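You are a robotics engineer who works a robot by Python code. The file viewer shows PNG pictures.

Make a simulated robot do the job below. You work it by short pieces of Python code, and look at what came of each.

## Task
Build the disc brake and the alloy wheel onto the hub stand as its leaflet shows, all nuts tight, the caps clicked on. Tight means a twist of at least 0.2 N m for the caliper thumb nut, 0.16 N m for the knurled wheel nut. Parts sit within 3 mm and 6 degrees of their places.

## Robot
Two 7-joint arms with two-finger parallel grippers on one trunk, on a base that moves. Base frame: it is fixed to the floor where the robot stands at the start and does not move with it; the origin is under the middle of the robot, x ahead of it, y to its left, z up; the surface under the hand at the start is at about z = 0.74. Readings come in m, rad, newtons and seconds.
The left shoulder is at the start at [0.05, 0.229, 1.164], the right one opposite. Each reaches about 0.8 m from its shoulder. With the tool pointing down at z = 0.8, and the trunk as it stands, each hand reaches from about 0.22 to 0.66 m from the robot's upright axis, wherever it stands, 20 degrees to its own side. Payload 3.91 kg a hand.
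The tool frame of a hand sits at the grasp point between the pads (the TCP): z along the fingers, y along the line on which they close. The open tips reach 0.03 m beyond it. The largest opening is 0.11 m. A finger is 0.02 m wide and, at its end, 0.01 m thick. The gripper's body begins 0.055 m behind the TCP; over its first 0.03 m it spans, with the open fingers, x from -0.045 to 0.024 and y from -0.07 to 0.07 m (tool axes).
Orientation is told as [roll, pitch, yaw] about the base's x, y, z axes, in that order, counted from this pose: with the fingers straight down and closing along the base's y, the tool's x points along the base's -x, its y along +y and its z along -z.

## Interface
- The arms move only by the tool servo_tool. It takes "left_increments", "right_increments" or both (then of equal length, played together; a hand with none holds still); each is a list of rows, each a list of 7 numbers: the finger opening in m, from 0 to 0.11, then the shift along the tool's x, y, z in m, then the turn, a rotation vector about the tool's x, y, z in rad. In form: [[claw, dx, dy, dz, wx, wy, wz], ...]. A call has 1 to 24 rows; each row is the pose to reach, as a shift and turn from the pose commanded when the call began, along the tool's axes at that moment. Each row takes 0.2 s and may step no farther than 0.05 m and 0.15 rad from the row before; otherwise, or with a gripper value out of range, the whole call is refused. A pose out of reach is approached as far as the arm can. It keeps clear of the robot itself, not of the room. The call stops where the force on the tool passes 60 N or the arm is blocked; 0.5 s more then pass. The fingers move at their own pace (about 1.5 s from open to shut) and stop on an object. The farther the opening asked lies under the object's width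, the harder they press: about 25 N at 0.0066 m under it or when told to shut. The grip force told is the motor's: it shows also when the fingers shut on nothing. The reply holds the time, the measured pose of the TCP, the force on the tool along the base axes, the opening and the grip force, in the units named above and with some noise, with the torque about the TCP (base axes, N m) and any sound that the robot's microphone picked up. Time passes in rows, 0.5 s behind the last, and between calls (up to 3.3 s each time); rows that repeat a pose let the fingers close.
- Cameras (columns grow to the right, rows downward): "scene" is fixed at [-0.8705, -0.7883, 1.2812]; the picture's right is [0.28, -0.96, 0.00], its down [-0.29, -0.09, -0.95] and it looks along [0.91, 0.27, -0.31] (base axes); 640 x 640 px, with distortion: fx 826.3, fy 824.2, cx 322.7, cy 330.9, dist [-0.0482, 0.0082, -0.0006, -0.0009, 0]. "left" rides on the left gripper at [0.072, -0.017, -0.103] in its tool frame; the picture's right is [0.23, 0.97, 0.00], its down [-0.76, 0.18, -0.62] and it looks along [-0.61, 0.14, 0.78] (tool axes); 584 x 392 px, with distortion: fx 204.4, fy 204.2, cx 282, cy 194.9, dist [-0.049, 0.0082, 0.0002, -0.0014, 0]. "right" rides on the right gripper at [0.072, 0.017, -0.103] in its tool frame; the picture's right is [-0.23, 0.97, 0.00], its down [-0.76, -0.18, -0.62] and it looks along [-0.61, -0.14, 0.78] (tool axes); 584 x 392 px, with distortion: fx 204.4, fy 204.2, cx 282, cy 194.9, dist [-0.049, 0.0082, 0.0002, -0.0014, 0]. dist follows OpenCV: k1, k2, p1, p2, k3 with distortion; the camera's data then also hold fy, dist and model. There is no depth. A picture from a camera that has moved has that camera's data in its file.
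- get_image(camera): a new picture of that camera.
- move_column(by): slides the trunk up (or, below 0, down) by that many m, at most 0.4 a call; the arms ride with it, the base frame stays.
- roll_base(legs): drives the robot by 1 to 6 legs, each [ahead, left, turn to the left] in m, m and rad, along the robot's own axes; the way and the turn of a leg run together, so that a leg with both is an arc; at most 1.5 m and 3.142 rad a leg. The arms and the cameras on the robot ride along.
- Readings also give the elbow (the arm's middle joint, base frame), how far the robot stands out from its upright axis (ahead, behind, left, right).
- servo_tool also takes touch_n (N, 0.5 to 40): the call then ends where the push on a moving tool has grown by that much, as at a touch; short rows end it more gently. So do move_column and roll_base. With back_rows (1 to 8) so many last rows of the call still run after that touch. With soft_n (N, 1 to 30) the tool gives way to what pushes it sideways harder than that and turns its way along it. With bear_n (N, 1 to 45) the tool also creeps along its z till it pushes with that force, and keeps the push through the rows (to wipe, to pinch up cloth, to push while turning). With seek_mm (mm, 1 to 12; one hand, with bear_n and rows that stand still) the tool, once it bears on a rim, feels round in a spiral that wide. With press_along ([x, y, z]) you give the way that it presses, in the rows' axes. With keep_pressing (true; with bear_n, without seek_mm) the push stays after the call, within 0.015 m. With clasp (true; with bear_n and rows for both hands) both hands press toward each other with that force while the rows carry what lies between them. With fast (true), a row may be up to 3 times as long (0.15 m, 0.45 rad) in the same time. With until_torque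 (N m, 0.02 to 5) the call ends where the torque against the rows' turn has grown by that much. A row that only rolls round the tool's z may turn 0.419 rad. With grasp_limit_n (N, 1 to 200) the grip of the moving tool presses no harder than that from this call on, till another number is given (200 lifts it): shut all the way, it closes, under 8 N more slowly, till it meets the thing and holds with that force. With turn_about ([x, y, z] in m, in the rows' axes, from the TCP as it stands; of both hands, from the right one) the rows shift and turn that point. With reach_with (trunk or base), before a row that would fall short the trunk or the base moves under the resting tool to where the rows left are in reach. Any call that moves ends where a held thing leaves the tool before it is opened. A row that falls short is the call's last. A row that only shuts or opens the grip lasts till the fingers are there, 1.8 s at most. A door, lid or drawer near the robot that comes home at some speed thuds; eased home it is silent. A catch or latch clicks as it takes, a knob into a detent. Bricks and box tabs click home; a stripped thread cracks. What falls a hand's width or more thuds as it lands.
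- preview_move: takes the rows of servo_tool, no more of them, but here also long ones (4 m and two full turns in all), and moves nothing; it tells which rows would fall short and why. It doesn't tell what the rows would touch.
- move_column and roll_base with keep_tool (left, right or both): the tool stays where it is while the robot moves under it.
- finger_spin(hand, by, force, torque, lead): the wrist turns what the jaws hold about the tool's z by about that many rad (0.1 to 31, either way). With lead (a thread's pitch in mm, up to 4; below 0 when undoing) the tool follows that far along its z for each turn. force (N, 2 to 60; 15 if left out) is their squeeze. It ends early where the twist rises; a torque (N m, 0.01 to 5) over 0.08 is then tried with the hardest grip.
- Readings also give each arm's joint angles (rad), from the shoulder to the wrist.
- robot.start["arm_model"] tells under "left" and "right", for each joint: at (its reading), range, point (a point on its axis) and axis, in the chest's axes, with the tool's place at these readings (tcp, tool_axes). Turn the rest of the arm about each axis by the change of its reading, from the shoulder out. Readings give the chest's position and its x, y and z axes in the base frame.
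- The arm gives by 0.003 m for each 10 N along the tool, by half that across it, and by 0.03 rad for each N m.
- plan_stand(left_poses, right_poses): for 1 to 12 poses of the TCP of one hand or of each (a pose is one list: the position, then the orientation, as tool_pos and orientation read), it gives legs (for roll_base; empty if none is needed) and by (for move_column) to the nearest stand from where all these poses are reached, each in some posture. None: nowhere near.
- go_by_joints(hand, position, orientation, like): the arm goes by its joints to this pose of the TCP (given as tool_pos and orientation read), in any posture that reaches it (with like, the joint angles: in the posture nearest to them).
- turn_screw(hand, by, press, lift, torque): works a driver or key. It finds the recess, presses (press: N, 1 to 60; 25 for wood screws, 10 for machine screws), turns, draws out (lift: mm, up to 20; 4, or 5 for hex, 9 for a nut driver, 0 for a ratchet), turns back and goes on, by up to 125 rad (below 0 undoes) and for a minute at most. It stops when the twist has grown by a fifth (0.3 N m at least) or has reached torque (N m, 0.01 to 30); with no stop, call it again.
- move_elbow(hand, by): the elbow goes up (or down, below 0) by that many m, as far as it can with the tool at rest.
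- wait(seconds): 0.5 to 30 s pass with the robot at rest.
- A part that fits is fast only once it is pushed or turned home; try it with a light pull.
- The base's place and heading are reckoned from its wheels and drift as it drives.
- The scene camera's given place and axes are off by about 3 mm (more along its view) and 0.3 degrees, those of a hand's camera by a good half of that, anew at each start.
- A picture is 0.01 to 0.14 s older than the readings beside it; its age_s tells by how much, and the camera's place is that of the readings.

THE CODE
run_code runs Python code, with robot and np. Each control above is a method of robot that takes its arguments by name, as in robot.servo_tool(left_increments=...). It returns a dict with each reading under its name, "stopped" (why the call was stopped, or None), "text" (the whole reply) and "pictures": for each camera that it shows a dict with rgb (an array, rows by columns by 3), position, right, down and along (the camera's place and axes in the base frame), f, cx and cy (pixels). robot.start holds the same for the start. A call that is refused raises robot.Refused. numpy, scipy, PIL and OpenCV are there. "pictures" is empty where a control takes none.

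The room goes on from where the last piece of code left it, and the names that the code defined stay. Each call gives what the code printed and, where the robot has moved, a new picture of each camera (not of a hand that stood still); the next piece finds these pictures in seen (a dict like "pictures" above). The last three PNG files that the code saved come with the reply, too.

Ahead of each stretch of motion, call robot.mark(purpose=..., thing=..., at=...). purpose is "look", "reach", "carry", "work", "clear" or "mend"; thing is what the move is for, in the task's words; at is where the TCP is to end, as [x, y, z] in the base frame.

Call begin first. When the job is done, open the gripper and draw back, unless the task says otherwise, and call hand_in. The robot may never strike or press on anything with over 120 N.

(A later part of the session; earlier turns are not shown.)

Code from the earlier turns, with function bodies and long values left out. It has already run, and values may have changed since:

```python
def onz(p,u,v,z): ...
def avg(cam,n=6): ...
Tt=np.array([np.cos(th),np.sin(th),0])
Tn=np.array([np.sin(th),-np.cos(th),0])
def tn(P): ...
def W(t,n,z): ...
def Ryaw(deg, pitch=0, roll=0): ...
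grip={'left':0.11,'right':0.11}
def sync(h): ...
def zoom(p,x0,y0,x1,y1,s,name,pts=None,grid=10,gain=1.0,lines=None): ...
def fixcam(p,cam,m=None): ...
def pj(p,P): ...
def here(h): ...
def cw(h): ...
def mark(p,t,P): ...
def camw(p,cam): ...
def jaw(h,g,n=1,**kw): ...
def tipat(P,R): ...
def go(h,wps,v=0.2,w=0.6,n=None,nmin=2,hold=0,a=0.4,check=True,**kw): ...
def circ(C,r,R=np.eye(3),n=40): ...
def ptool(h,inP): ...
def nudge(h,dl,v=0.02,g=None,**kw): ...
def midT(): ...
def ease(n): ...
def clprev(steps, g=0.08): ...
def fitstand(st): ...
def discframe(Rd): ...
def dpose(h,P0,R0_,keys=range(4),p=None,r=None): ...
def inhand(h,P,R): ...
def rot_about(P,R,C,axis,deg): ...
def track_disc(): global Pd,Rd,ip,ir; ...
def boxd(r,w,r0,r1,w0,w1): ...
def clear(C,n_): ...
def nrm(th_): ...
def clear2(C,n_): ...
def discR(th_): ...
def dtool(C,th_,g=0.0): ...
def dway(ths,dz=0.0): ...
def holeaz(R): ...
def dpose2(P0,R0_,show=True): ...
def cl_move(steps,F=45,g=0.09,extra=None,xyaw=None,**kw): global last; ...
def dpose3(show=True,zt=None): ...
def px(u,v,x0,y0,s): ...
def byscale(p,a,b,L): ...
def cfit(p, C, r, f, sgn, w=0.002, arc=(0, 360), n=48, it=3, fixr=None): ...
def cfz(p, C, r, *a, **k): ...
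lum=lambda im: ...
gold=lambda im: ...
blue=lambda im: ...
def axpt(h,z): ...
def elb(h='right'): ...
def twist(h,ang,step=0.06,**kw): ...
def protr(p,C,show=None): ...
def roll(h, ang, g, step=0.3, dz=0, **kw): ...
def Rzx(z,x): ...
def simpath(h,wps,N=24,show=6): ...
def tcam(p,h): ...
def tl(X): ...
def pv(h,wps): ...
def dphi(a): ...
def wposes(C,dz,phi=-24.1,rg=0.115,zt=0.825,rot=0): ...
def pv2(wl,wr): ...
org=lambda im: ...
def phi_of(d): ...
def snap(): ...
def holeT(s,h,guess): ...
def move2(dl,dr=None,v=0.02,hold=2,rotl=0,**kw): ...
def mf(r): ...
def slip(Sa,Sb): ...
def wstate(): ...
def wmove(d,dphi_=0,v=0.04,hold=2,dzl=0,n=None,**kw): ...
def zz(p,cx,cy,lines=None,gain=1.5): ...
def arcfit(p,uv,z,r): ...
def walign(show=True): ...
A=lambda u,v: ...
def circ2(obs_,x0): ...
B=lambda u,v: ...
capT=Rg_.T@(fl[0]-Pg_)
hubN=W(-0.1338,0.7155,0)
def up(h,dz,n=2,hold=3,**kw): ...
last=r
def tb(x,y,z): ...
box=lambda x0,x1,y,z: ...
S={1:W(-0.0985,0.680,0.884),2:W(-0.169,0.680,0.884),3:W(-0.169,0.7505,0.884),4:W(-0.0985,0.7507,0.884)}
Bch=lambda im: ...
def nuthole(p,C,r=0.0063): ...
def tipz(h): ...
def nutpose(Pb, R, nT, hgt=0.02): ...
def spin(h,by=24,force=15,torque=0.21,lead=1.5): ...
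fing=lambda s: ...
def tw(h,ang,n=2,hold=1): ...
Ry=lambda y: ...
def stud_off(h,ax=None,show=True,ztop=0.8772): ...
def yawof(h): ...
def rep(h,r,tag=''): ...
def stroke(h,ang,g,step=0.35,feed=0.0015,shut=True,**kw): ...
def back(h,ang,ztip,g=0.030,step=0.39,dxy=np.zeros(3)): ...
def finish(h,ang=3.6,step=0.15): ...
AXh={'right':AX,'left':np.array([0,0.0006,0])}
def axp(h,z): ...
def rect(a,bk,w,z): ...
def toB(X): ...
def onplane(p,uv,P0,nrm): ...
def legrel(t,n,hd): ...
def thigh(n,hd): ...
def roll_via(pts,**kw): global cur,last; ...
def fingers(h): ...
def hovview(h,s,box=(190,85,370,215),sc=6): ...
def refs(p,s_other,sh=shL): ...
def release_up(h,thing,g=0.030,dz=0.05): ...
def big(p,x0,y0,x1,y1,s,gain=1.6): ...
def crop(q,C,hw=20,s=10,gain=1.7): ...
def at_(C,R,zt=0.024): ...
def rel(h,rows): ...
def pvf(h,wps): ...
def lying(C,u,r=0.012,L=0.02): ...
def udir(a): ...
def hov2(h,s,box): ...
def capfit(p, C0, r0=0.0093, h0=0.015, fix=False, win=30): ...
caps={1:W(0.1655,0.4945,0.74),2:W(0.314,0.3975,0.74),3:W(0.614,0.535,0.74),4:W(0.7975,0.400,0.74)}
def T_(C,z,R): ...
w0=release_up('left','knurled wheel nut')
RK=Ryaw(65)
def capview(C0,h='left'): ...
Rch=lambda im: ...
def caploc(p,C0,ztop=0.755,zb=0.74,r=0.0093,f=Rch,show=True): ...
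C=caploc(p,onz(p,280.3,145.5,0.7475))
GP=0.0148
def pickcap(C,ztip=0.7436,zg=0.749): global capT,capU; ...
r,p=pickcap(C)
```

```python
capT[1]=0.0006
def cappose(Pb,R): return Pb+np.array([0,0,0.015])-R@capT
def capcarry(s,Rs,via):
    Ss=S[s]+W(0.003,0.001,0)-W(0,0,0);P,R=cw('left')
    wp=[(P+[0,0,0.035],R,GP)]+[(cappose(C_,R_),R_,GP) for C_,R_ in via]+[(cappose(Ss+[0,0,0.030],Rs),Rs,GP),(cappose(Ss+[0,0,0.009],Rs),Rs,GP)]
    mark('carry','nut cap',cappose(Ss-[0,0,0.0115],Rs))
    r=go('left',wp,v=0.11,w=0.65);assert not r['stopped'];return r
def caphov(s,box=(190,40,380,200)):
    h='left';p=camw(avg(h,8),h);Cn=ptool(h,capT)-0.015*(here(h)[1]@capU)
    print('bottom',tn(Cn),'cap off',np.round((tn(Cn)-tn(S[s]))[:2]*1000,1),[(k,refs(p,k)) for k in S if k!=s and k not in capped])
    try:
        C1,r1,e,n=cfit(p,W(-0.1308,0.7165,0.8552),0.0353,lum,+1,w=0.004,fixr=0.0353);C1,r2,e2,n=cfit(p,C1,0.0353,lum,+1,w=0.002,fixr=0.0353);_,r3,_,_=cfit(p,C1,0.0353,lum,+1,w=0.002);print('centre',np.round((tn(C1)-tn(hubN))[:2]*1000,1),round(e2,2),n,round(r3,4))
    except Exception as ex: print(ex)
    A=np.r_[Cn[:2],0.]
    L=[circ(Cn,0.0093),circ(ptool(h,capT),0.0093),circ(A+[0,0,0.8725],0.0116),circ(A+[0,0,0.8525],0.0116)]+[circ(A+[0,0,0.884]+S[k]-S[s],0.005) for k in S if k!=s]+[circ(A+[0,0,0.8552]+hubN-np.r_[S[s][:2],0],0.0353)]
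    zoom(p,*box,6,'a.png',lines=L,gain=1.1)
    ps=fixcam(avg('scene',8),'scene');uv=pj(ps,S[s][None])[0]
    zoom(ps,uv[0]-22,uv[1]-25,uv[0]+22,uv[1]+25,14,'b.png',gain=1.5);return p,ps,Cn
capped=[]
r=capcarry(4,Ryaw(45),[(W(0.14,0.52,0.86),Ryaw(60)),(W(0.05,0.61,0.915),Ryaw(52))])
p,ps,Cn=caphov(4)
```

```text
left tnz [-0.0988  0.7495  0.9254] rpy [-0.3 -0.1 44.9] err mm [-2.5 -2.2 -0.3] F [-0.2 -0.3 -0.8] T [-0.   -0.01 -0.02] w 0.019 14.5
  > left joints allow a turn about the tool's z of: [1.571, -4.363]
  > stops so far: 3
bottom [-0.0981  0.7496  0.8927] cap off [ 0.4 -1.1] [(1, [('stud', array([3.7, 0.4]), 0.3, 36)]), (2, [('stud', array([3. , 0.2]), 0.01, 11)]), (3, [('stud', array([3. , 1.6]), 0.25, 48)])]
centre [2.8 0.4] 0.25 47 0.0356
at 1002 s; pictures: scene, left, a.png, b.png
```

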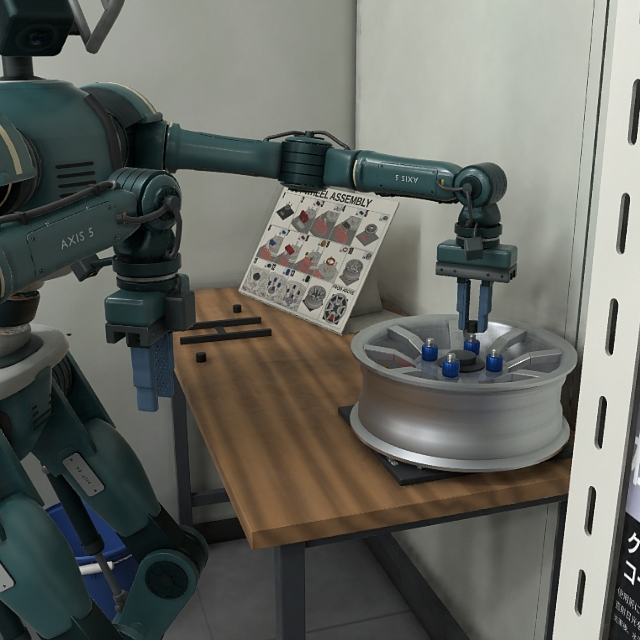

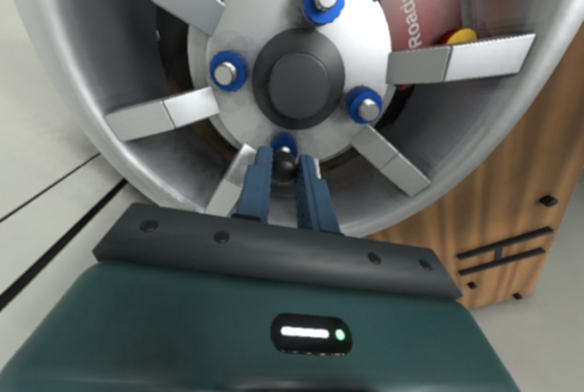

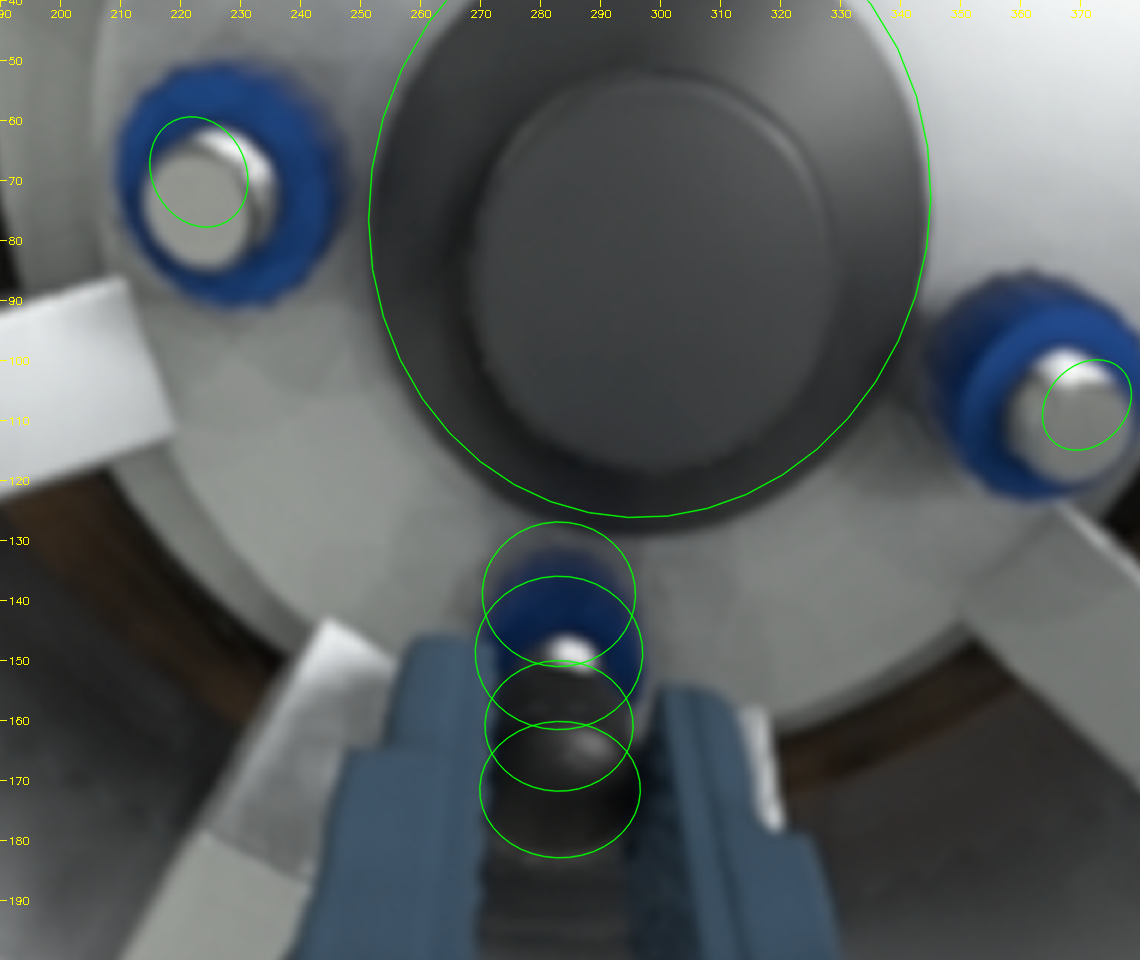

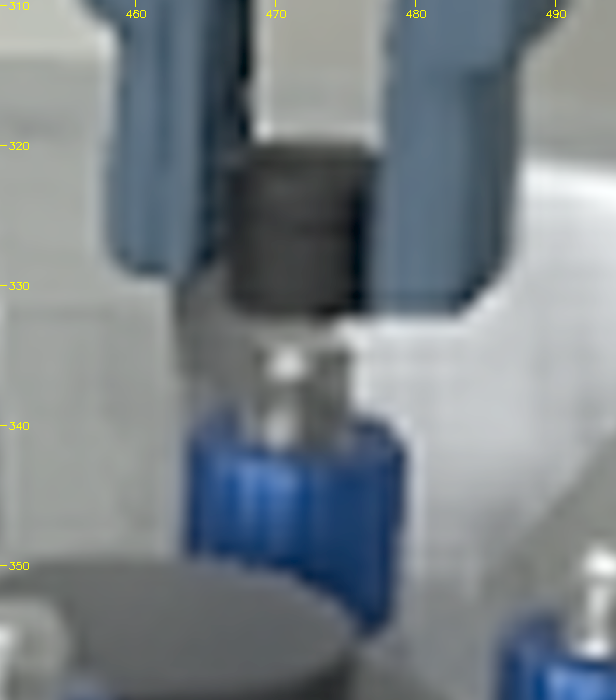

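```python
def tnv(t,n,z=0): return W(t,n,z)-W(0,0,0)
r=nudge('left',[tnv(0.0029,0.0016,-0.003)],v=0.02,quiet=True)
p,ps,Cn=caphov(4)
```

```text
bottom [-0.094   0.7527  0.8884] cap off [4.5 2. ] [(1, [('stud', array([3.4, 1.2]), 0.21, 44)]), (2, []), (3, [('stud', array([3.4, 1.9]), 0.21, 46)])]
centre [2.9 1.1] 0.11 47 0.0352
at 1003 s; pictures: scene, left, a.png, b.png
```

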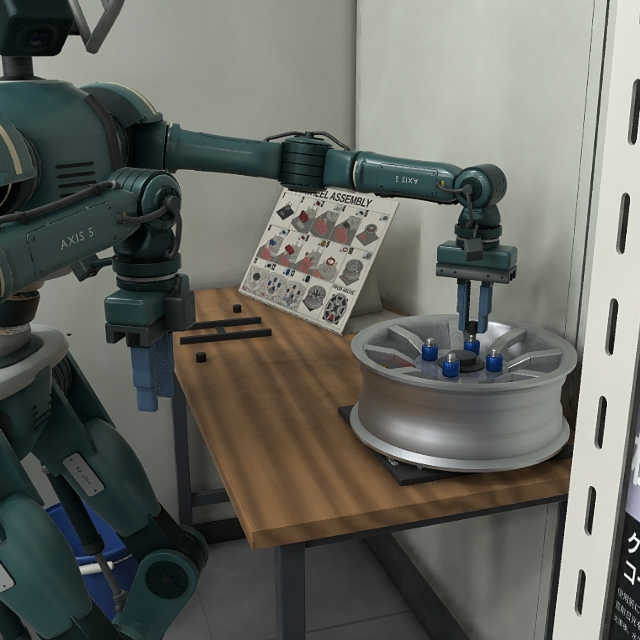

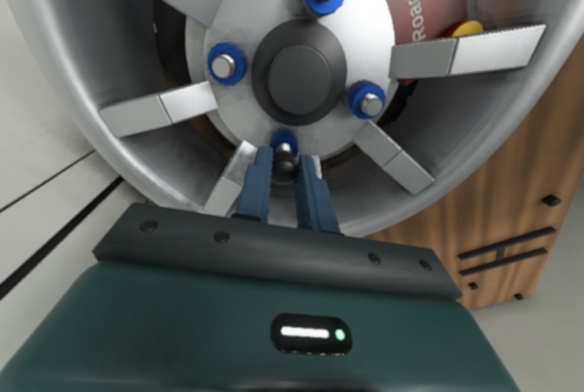

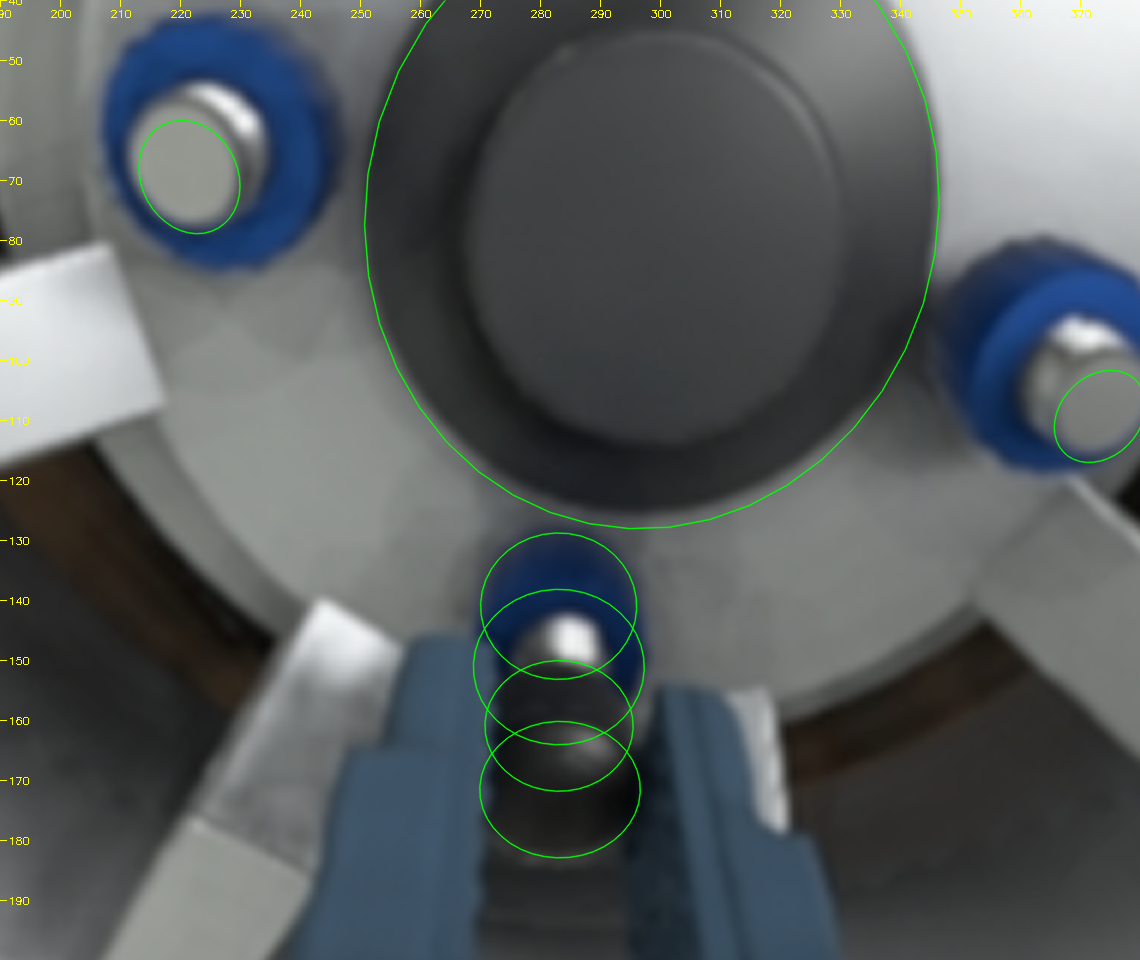

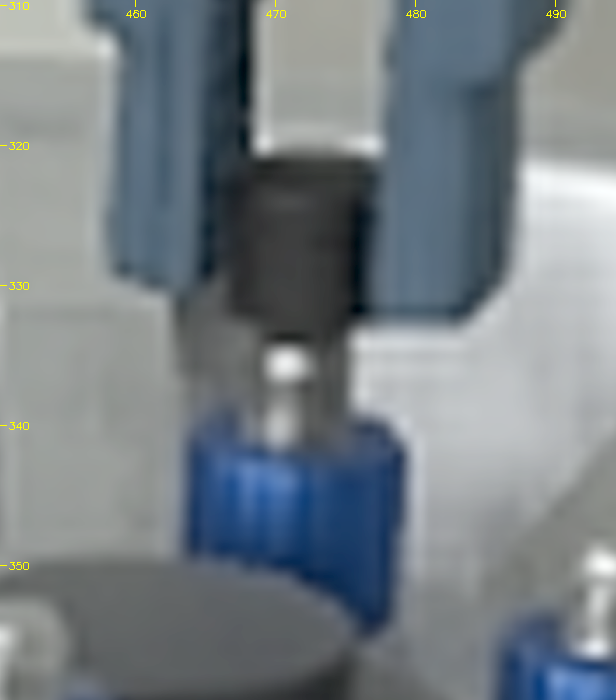

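```python
def capz(): return tn(ptool('left',capT)-0.015*(here('left')[1]@capU))
r=nudge('left',[tnv(-0.0008,-0.0006,-0.002),tnv(-0.0008,-0.0006,-0.018)],v=0.015,touch_n=4);print(capz())
```

```text
left tnz [-0.0951  0.7526  0.9187] rpy [-0.2 -0.  44.9] err mm [0. 0. 0.] F [-0.  -0.9  0.3] T [0.   0.01 0.03] w 0.019 14.7
  > left joints allow a turn about the tool's z of: [1.571, -4.363]
  > stops so far: 3
  > stopped in row 4 (left hand): the force on the tool changed by as much as was asked; the commanded pose now lies on the row's line, as far along as the tool got
STOPPED stopped in row 4 (left hand): the force on the tool changed by as much as was asked; the commanded pose now lies on the row's line, as far along as the tool got
[-0.0944  0.7527  0.886 ]
at 1005 s; pictures: scene, left
```

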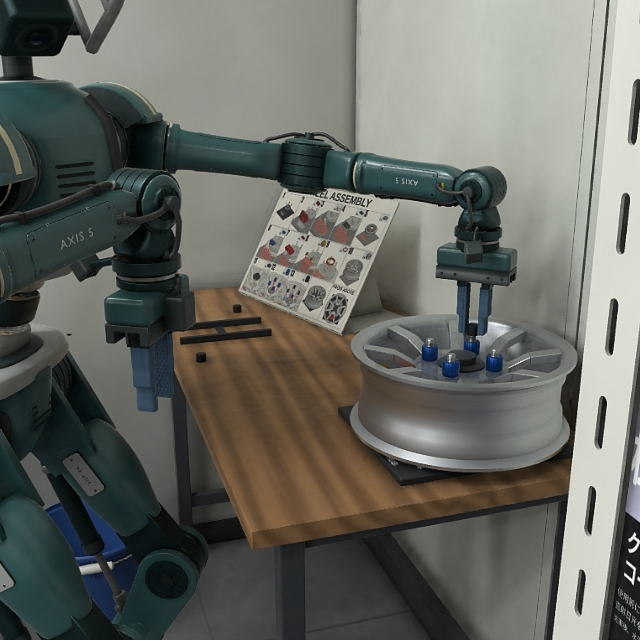

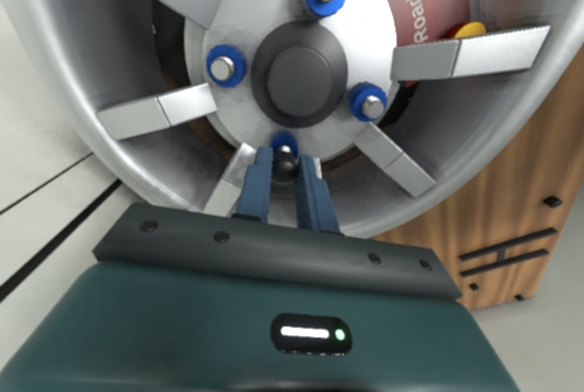

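```python
p,ps,Cn=caphov(4)
Cn_=ptool('left',capT);zoom(p,255,120,315,195,13,'a.png',gain=1.7,lines=[circ(Cn,0.0093),circ(Cn_,0.0093),circ(np.r_[Cn[:2],0.8725],0.0116),circ(np.r_[Cn[:2],0.8725],0.0063)]);
```

```text
bottom [-0.0944  0.7527  0.886 ] cap off [4.1 2. ] [(1, [('stud', array([4.2, 1.3]), 0.22, 35)]), (2, []), (3, [('stud', array([3.7, 2.3]), 0.22, 47)])]
centre [3.4 1.4] 0.06 47 0.0353
at 1005 s; pictures: b.png, a.png
```

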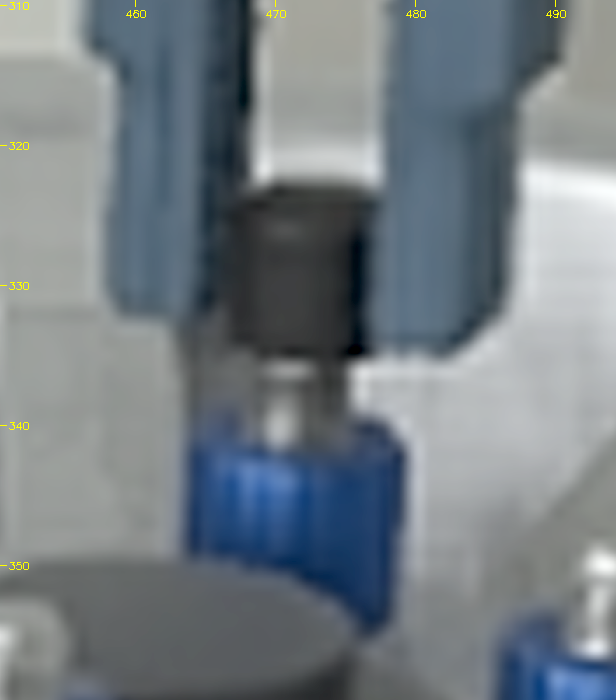

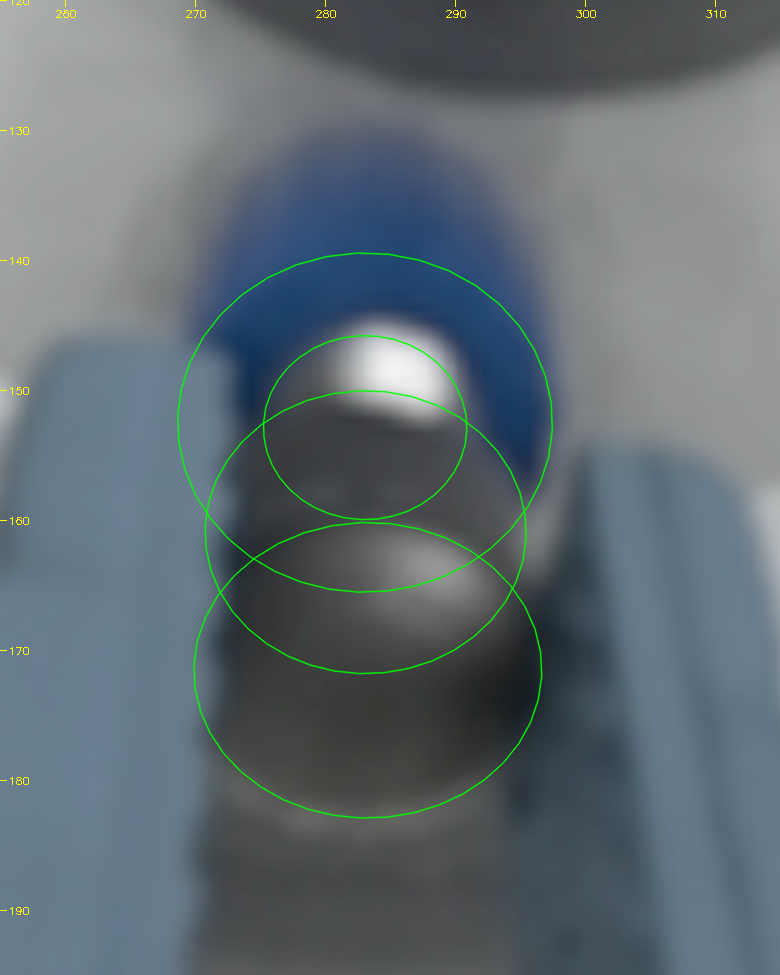

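```python
r=nudge('left',[tnv(-0.0007,-0.0011,0.0003),tnv(-0.0007,-0.0011,-0.015)],v=0.012,touch_n=4);print(capz())
```

```text
left tnz [-0.0962  0.7499  0.9077] rpy [-0.2  0.1 44.8] err mm [0. 0. 0.] F [-2.1  0.8 -0.4] T [ 0.04 -0.06  0.  ] w 0.019 14.6
  > left joints allow a turn about the tool's z of: [1.571, -4.363]
  > heard: snap
  > stops so far: 3
  > stopped in row 8 (left hand): the force on the tool changed by as much as was asked; the commanded pose now lies on the row's line, as far along as the tool got
STOPPED stopped in row 8 (left hand): the force on the tool changed by as much as was asked; the commanded pose now lies on the row's line, as far along as the tool got
[-0.0955  0.7499  0.875 ]
at 1007 s; pictures: scene, left
```

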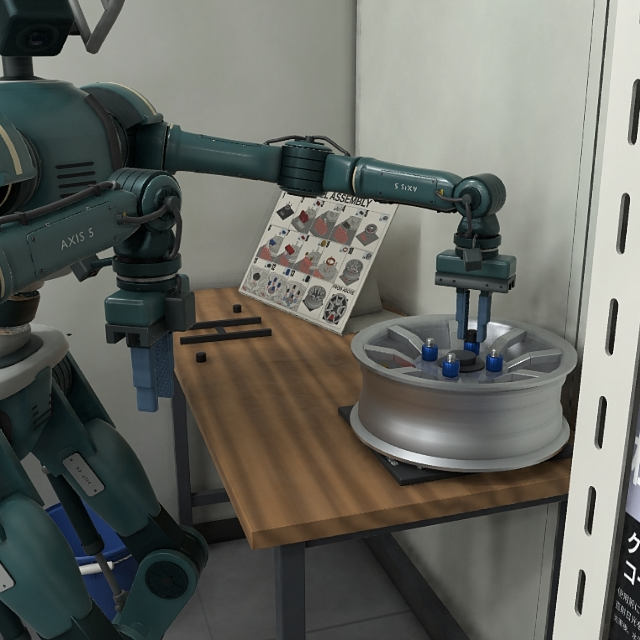

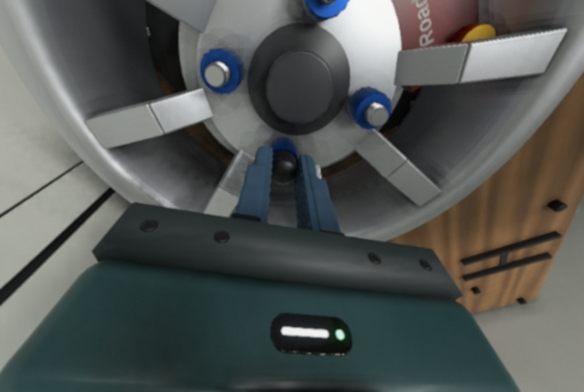

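```python
def vmove(h,dz,n=2,hold=3):
    v=here(h)[1].T@np.array([0,0,dz])
    rows=[[grip[h]]+[float(x) for x in v*min(i+1,n)/n]+[0,0,0] for i in range(n+hold)]
    r=robot.servo_tool(**{h+'_increments':rows});sync(h)
    F=r[h+'_mean force'];print('dz',round(dz*1000,1),'Fz',F[2],'Fxy',F[:2],'cap',capz(),'w',r[h+'_grip_width'],[l for l in r['text'].split('\n') if 'heard' in l or 'stopped' in l]);return F[2],r
def presspull():
    mark('work','nut cap',here('left')[0])
    F,r=vmove('left',-0.004)
    F2,r=vmove('left',(F+2.3)/1700)
    return F,F2
presspull()
ps=fixcam(avg('scene',8),'scene');uv=pj(ps,S[4][None])[0]
zoom(ps,uv[0]-22,uv[1]-20,uv[0]+22,uv[1]+25,14,'b.png',gain=1.5,lines=[circ(S[4]+[0,0,0.0035],0.0093),circ(S[4]-[0,0,0.0115],0.0093)]);
```

```text
dz -4.0 Fz 5.47 Fxy [-0.5, -0.26] cap [-0.0955  0.75    0.8748] w 0.019 []
dz 4.6 Fz -2.2 Fxy [-0.76, -0.36] cap [-0.0955  0.75    0.8748] w 0.019 []
at 1009 s; pictures: scene, b.png
```

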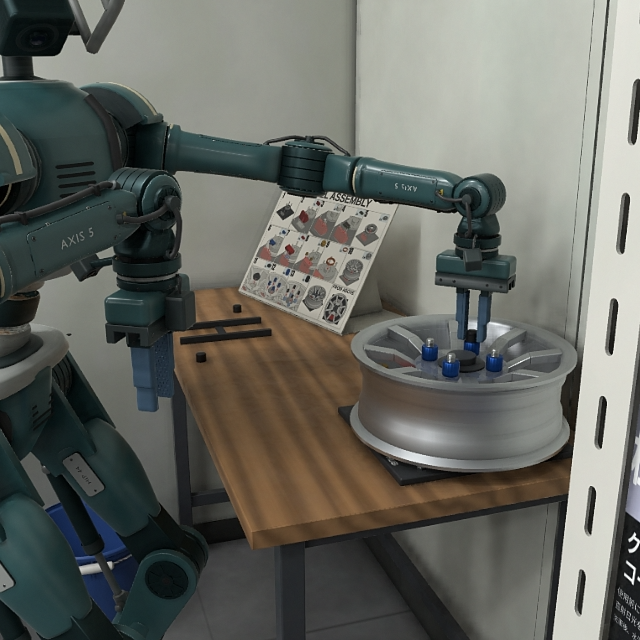

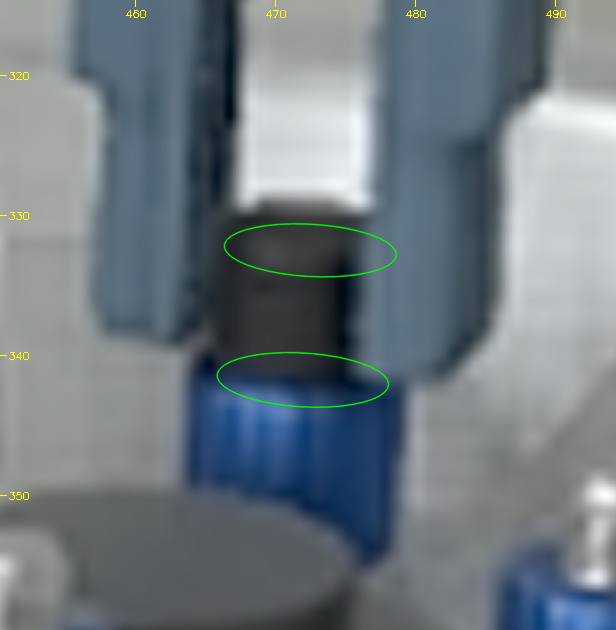

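```python
capped.append(4)
w0=release_up('left','nut cap',g=0.029,dz=0.04)
go('left',[w0],v=0.12,a=0,check=False,quiet=True)
RK=Ryaw(85);caps[2]=W(0.3125,0.398,0.74)
mark('reach','nut cap',tipat(caps[2]+[0,0,0.004],RK))
r=go('left',[T_(W(0.08,0.60,0),0.915,Ryaw(60)),T_(W(0.20,0.52,0),0.87,Ryaw(72)),T_(W(0.295,0.425,0),0.80,RK),T_(caps[2],0.787,RK),T_(caps[2],0.772,RK)],v=0.18,w=0.7)
p=camw(avg('left',8),'left');C=caploc(p,caps[2]+[0,0,0.007]);print(tn(C),tn(axp('left',0.75)))
ps=fixcam(avg('scene',10),'scene')
zoom(ps,415,315,515,385,11,'b.png',gain=1.5);
```

```text
left tnz [0.3107 0.3971 0.8042] rpy [-0.  -0.2 85.1] err mm [-1.9 -0.8  2.7] F [ 0.4  1.  -0.4] T [ 0.01 -0.02  0.01] w 0.03 0.1
  > left joints allow a turn about the tool's z of: [3.491, -4.014]
  > stops so far: 3
top [0.312  0.3976 0.755 ] 0.05 48 bottom [0.312  0.3978 0.74  ] 0.1 48 r 0.0097
[0.312  0.3977 0.7475] [0.3109 0.3966 0.75  ]
at 1015 s; pictures: scene, left, a.png, b.png
```

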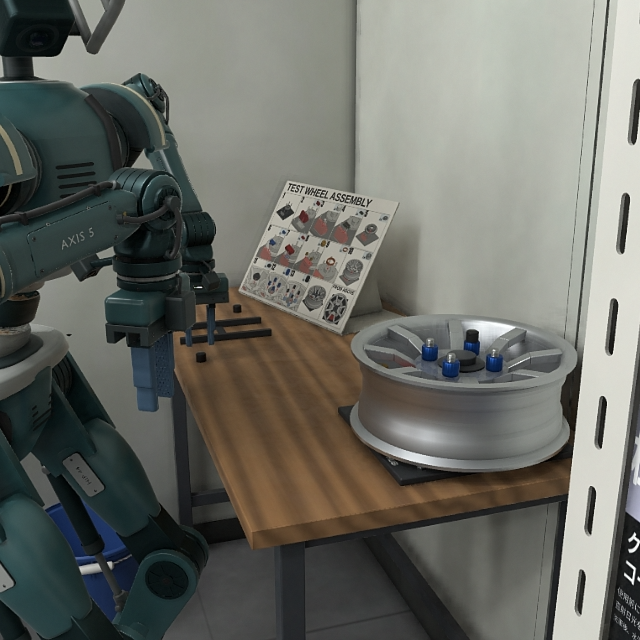

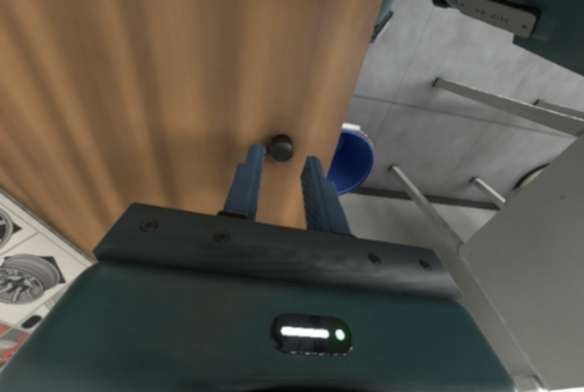

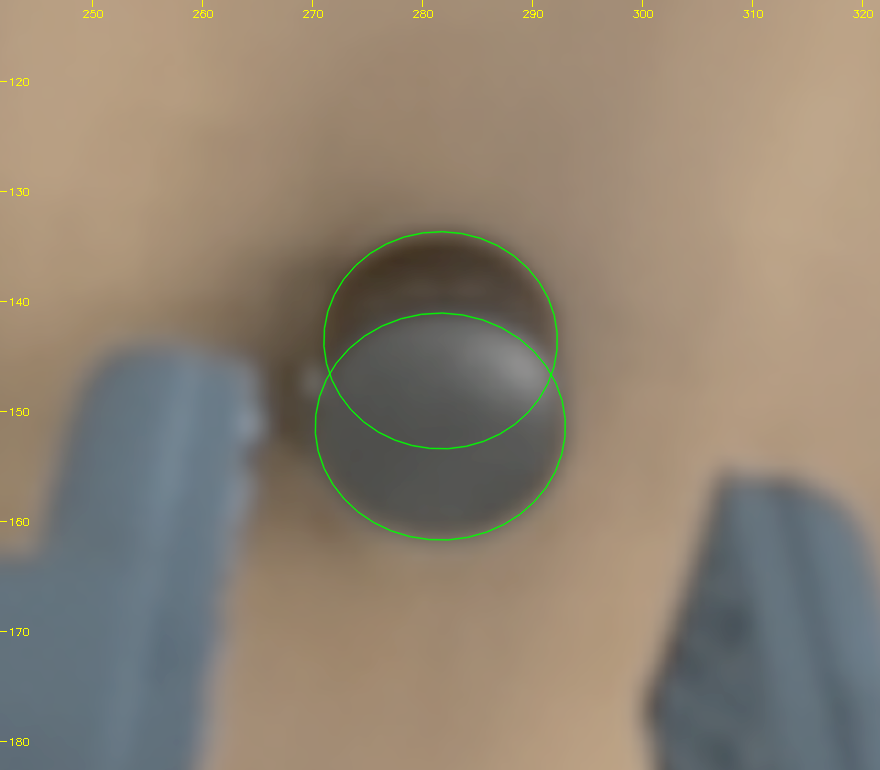

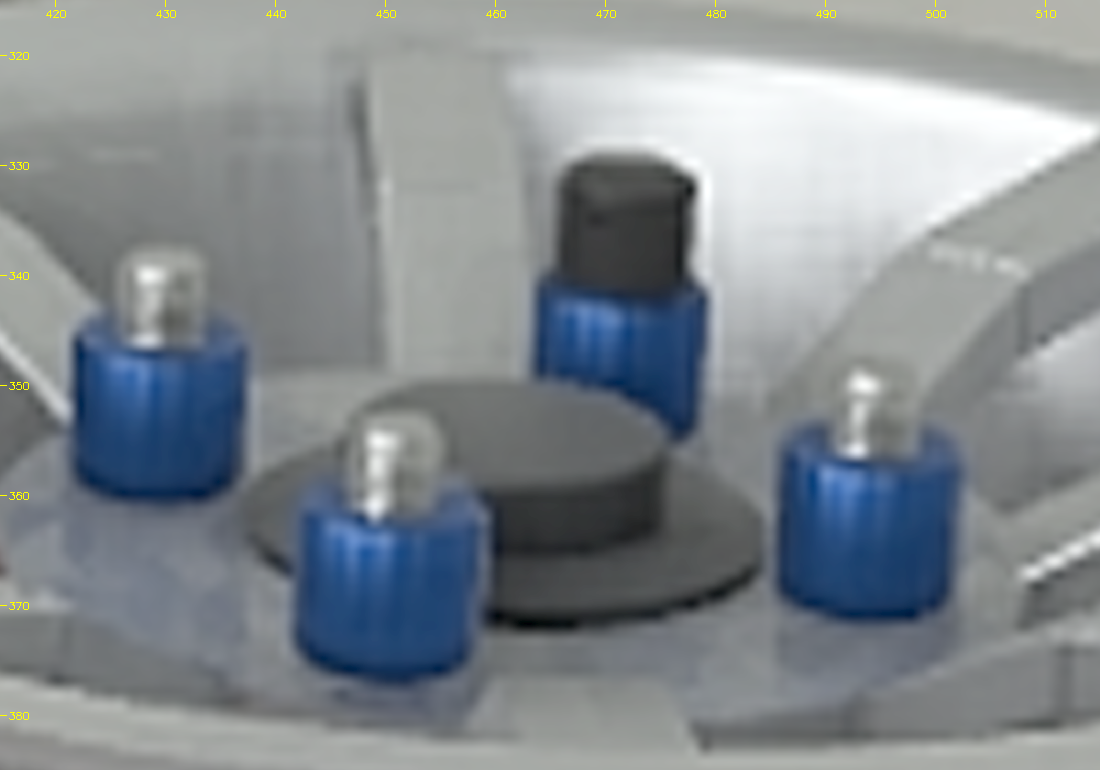

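```python
r,p=pickcap(C)
assert 0.017<r['left_grip_width']<0.021
capT[1]=0.0006
Ss=S[1]+tnv(0.003,0.001);Rs=Ryaw(135);P,R=cw('left')
wp=[(P+[0,0,0.03],R,GP),(cappose(W(0.27,0.46,0.81),Ryaw(92)),Ryaw(92),GP),(cappose(W(0.16,0.54,0.885),Ryaw(108)),Ryaw(108),GP),(cappose(W(0.04,0.61,0.915),Ryaw(122)),Ryaw(122),GP),(cappose(Ss+[0,0,0.028],Rs),Rs,GP),(cappose(Ss+[0,0,0.008],Rs),Rs,GP)]
mark('carry','nut cap',cappose(Ss-[0,0,0.0115],Rs))
r=go('left',wp,v=0.11,w=0.65);assert not r['stopped']
p,ps,Cn=caphov(1)
```

```text
top [0.3134 0.3983 0.755 ] 0.08 48 bottom [0.3133 0.3985 0.74  ] 0.08 46 r 0.0102
off [ 0.0011  0.0003 -0.002 ] tips 0.7456
left tnz [0.3121 0.3988 0.7751] rpy [-0.  -0.2 85.1] err mm [-1.5 -0.3  4.7] F [ 0.2  0.5 -0.9] T [-0.02  0.01  0.01] w 0.0187 14.6
  > left_mean force: [0.03, 0.1, 0.05]
  > right_mean force: [-0.03, -0.1, -0.04]
  > left joints allow a turn about the tool's z of: [2.967, -3.491]
  > stops so far: 3
top [0.3136 0.3981 0.755 ] 0.07 48 bottom [0.3134 0.3982 0.74  ] 0.08 48 r 0.0092
top in tool [-0.0012  0.0008  0.0201] [-0.003 -0.    -1.   ]
left tnz [-0.0953  0.6842  0.9263] rpy [ -0.   -0.2 134.9] err mm [ 0.6  1.9 -0.9] F [ 0.2  0.1 -0.1] T [ 0.01 -0.    0.  ] w 0.0187 14.5
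  > left joints allow a turn about the tool's z of: [3.316, -2.618]
  > stops so far: 3
bottom [-0.0948  0.6829  0.8911] cap off [3.7 2.9] [(2, [('stud', array([3., 1.]), 0.13, 48)]), (3, [])]
centre [3.2 1.6] 0.13 46 0.0354
at 1024 s; pictures: scene, left, a.png, b.png
```

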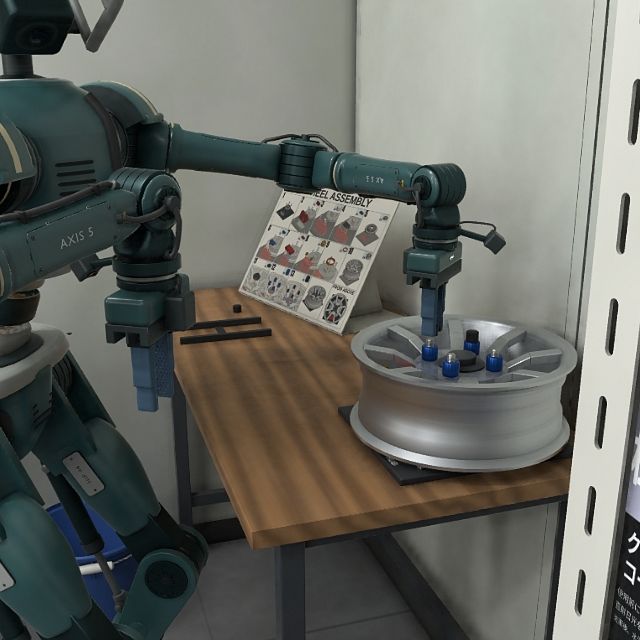

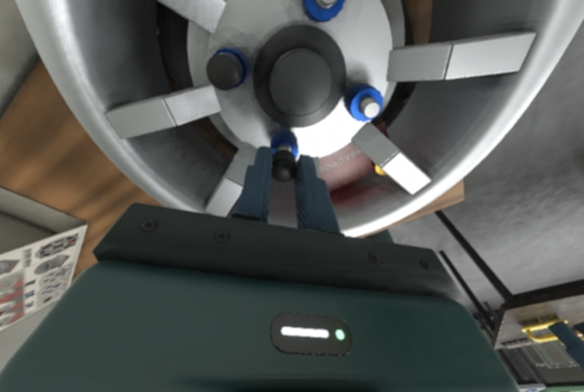

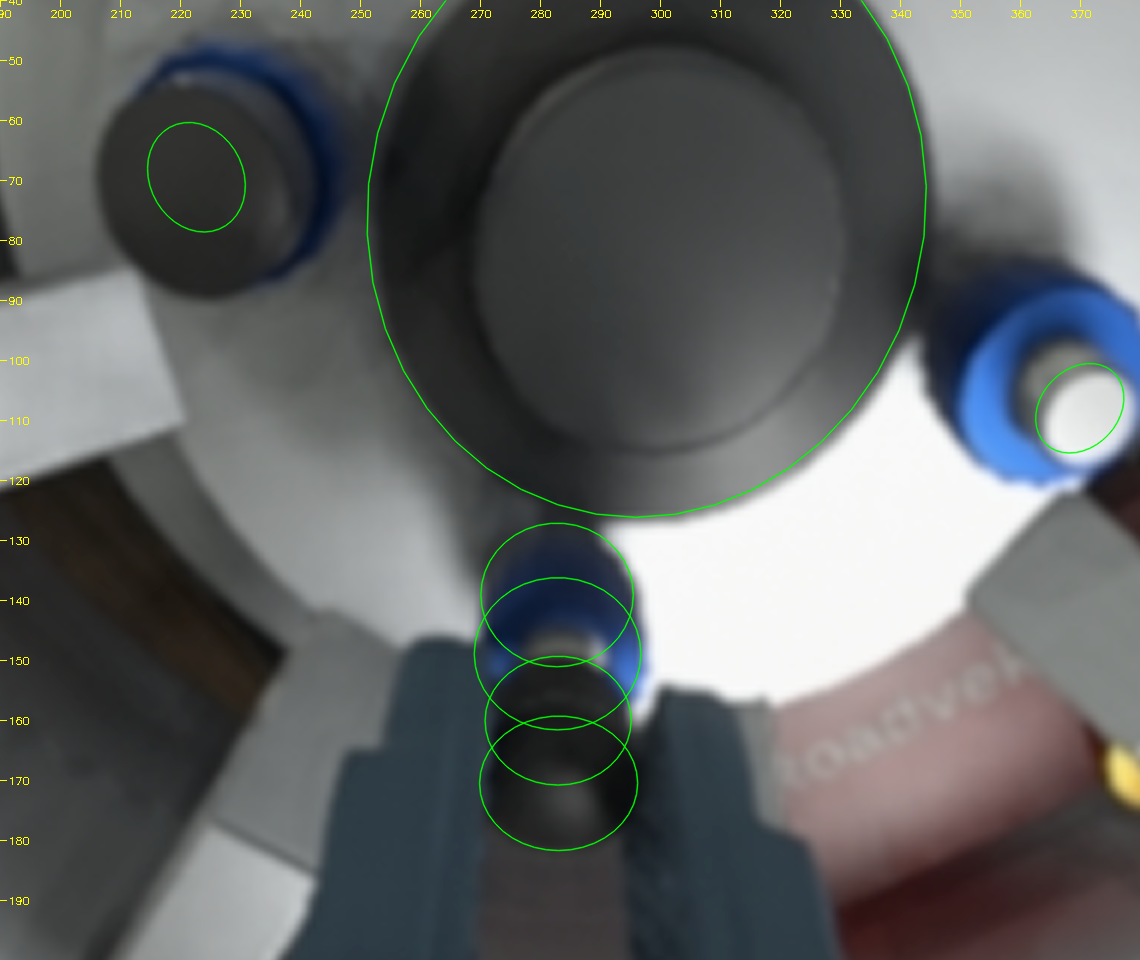

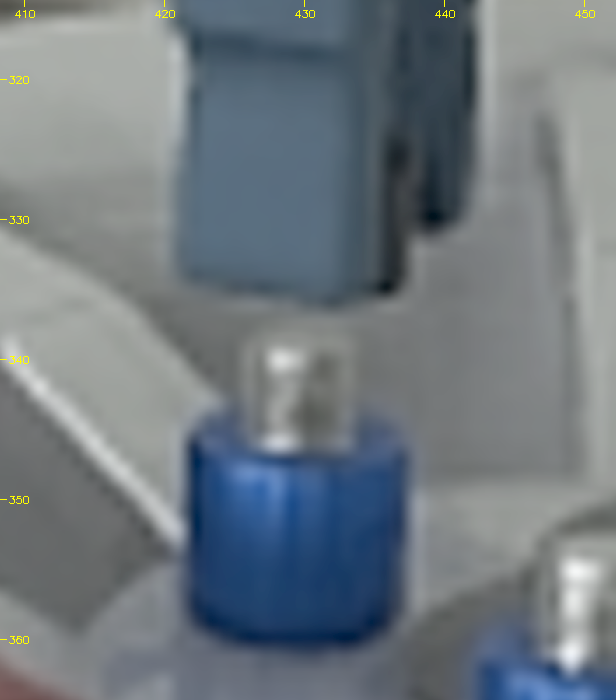

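```python
r=nudge('left',[tnv(-0.0004,-0.0015,-0.003),tnv(-0.0004,-0.0015,-0.021)],v=0.013,touch_n=4);print(capz())
if 'snap' in r['text']: presspull()
else: p,ps,Cn=caphov(1)
```

```text
left tnz [-0.0956  0.6818  0.9087] rpy [ -0.1  -0.2 134.9] err mm [0. 0. 0.] F [ 0.9  0.1 -0.3] T [-0.04  0.06  0.04] w 0.0187 14.4
  > left joints allow a turn about the tool's z of: [3.316, -2.618]
  > heard: snap
  > stops so far: 3
  > stopped in row 10 (left hand): the force on the tool changed by as much as was asked; the commanded pose now lies on the row's line, as far along as the tool got
STOPPED stopped in row 10 (left hand): the force on the tool changed by as much as was asked; the commanded pose now lies on the row's line, as far along as the tool got
[-0.095   0.6805  0.8736]
dz -4.0 Fz 5.41 Fxy [2.25, 4.42] cap [-0.0948  0.6808  0.8745] w 0.0187 []
dz 4.5 Fz -2.52 Fxy [2.3, 1.22] cap [-0.0948  0.6809  0.8745] w 0.0187 []
at 1028 s; pictures: scene, left
```

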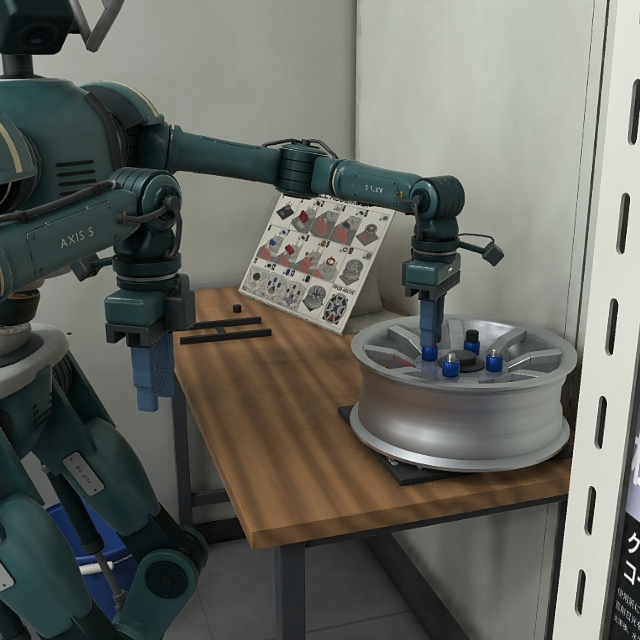

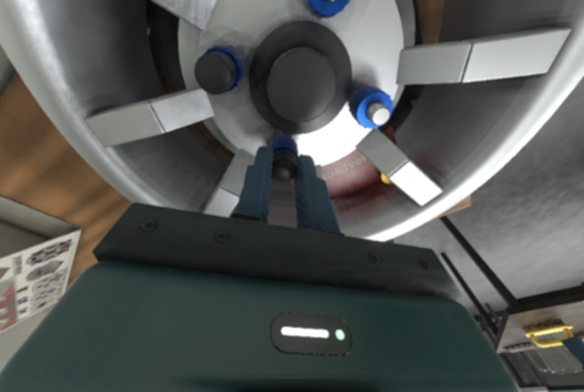

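```python
capped.append(1)
w0=release_up('left','nut cap',g=0.029,dz=0.04)
go('left',[w0],v=0.12,a=0,check=False,quiet=True)
RK=Ryaw(78,15)
mark('reach','nut cap',tipat(caps[4]+[0,0,0.005],RK))
r=go('left',[T_(W(0.10,0.60,0),0.92,Ryaw(120,2)),T_(W(0.55,0.45,0),0.87,Ryaw(88,10)),T_(W(0.775,0.405,0),0.81,RK),T_(caps[4]-Tt*0.003,0.79,RK),T_(caps[4]-Tt*0.003,0.774,RK)],v=0.22,w=0.7)
p=camw(avg('left',8),'left');C=caploc(p,caps[4]+[0,0,0.007]);print(tn(C),tn(axp('left',0.75)))
```

```text
left tnz [0.7887 0.3978 0.7953] rpy [ -0.2 -14.6  78.2] err mm [ 1.7 -0.6 -7.2] F [-1.5 -0.6 -0.1] T [0.02 0.01 0.01] w 0.0296 0.1
  > left joints allow a turn about the tool's z of: [0.349, -5.76]
  > stops so far: 3
top [0.7914 0.3993 0.755 ] 0.07 48 bottom [0.7923 0.3993 0.74  ] 0.08 48 r 0.0095
[0.7918 0.3993 0.7475] [0.8004 0.3998 0.75  ]
at 1035 s; pictures: scene, left, a.png
```

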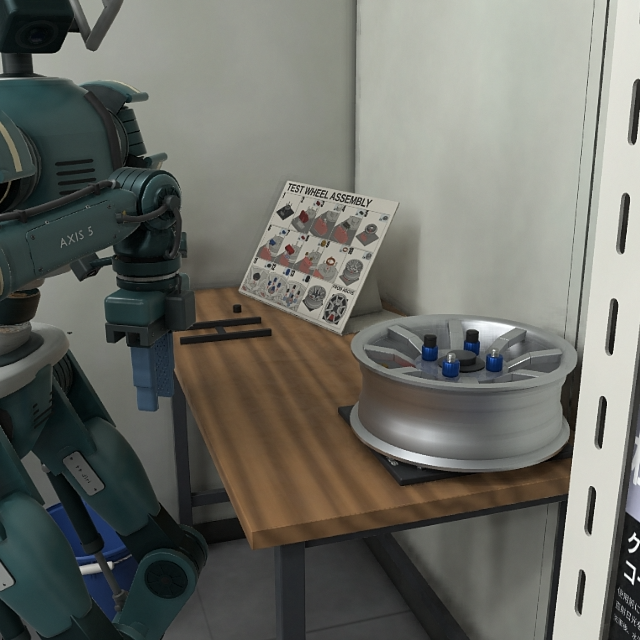

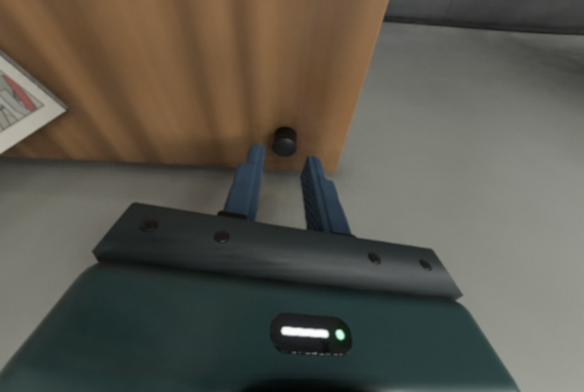

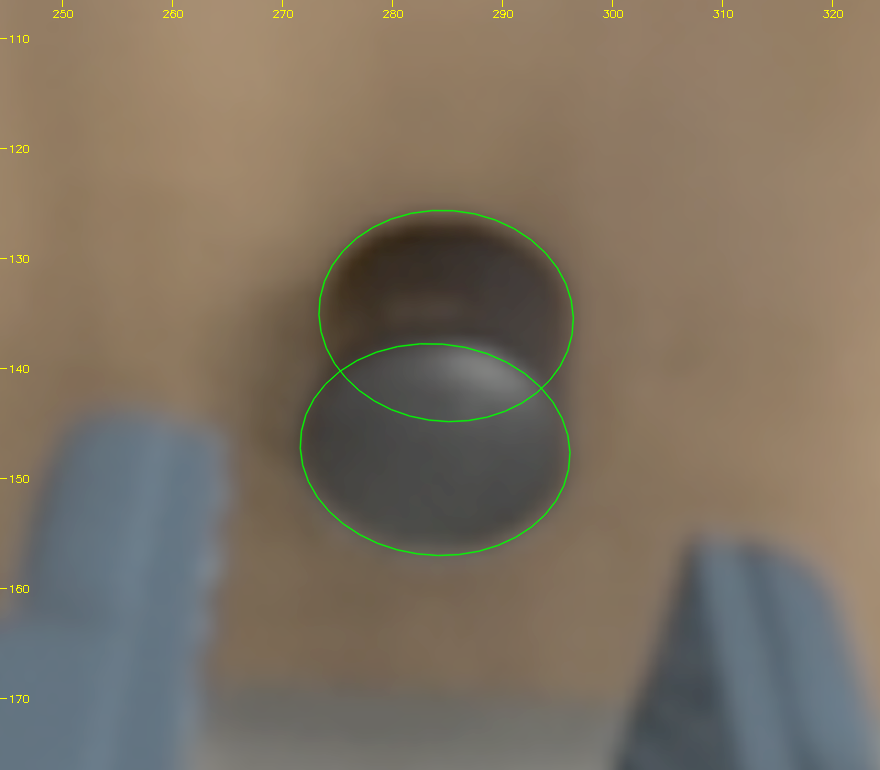

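```python
sync('left')
r,p=pickcap(C,ztip=0.7450,zg=0.750)
print(tipz('left'),last['chest position'])
```

```text
top [0.7899 0.3993 0.755 ] 0.09 48 bottom [0.7912 0.3994 0.74  ] 0.06 48 r 0.0095
off [ 0.0021  0.001  -0.0007] tips 0.7457
left tnz [0.7854 0.3971 0.7766] rpy [ -0.1 -14.8  78.3] err mm [-2.1 -2.3  3.1] F [-0.7  0.4  0. ] T [ 0.03 -0.01  0.  ] w 0.0189 14.6
  > left_mean force: [0.09, -0.09, -0.13]
  > right_mean force: [0.04, 0.08, 0.08]
  > left joints allow a turn about the tool's z of: [0.349, -5.585]
  > stops so far: 3
top [0.7941 0.398  0.755 ] 0.38 47 bottom [0.7945 0.3984 0.74  ] 0.08 48 r 0.0092
top in tool [-0.0031  0.0008  0.0232] [-0.255 -0.002 -0.967]
0.7480795872971369 [0.078, -0.0707, 1.1678]
at 1038 s; pictures: scene, left, a.png
```

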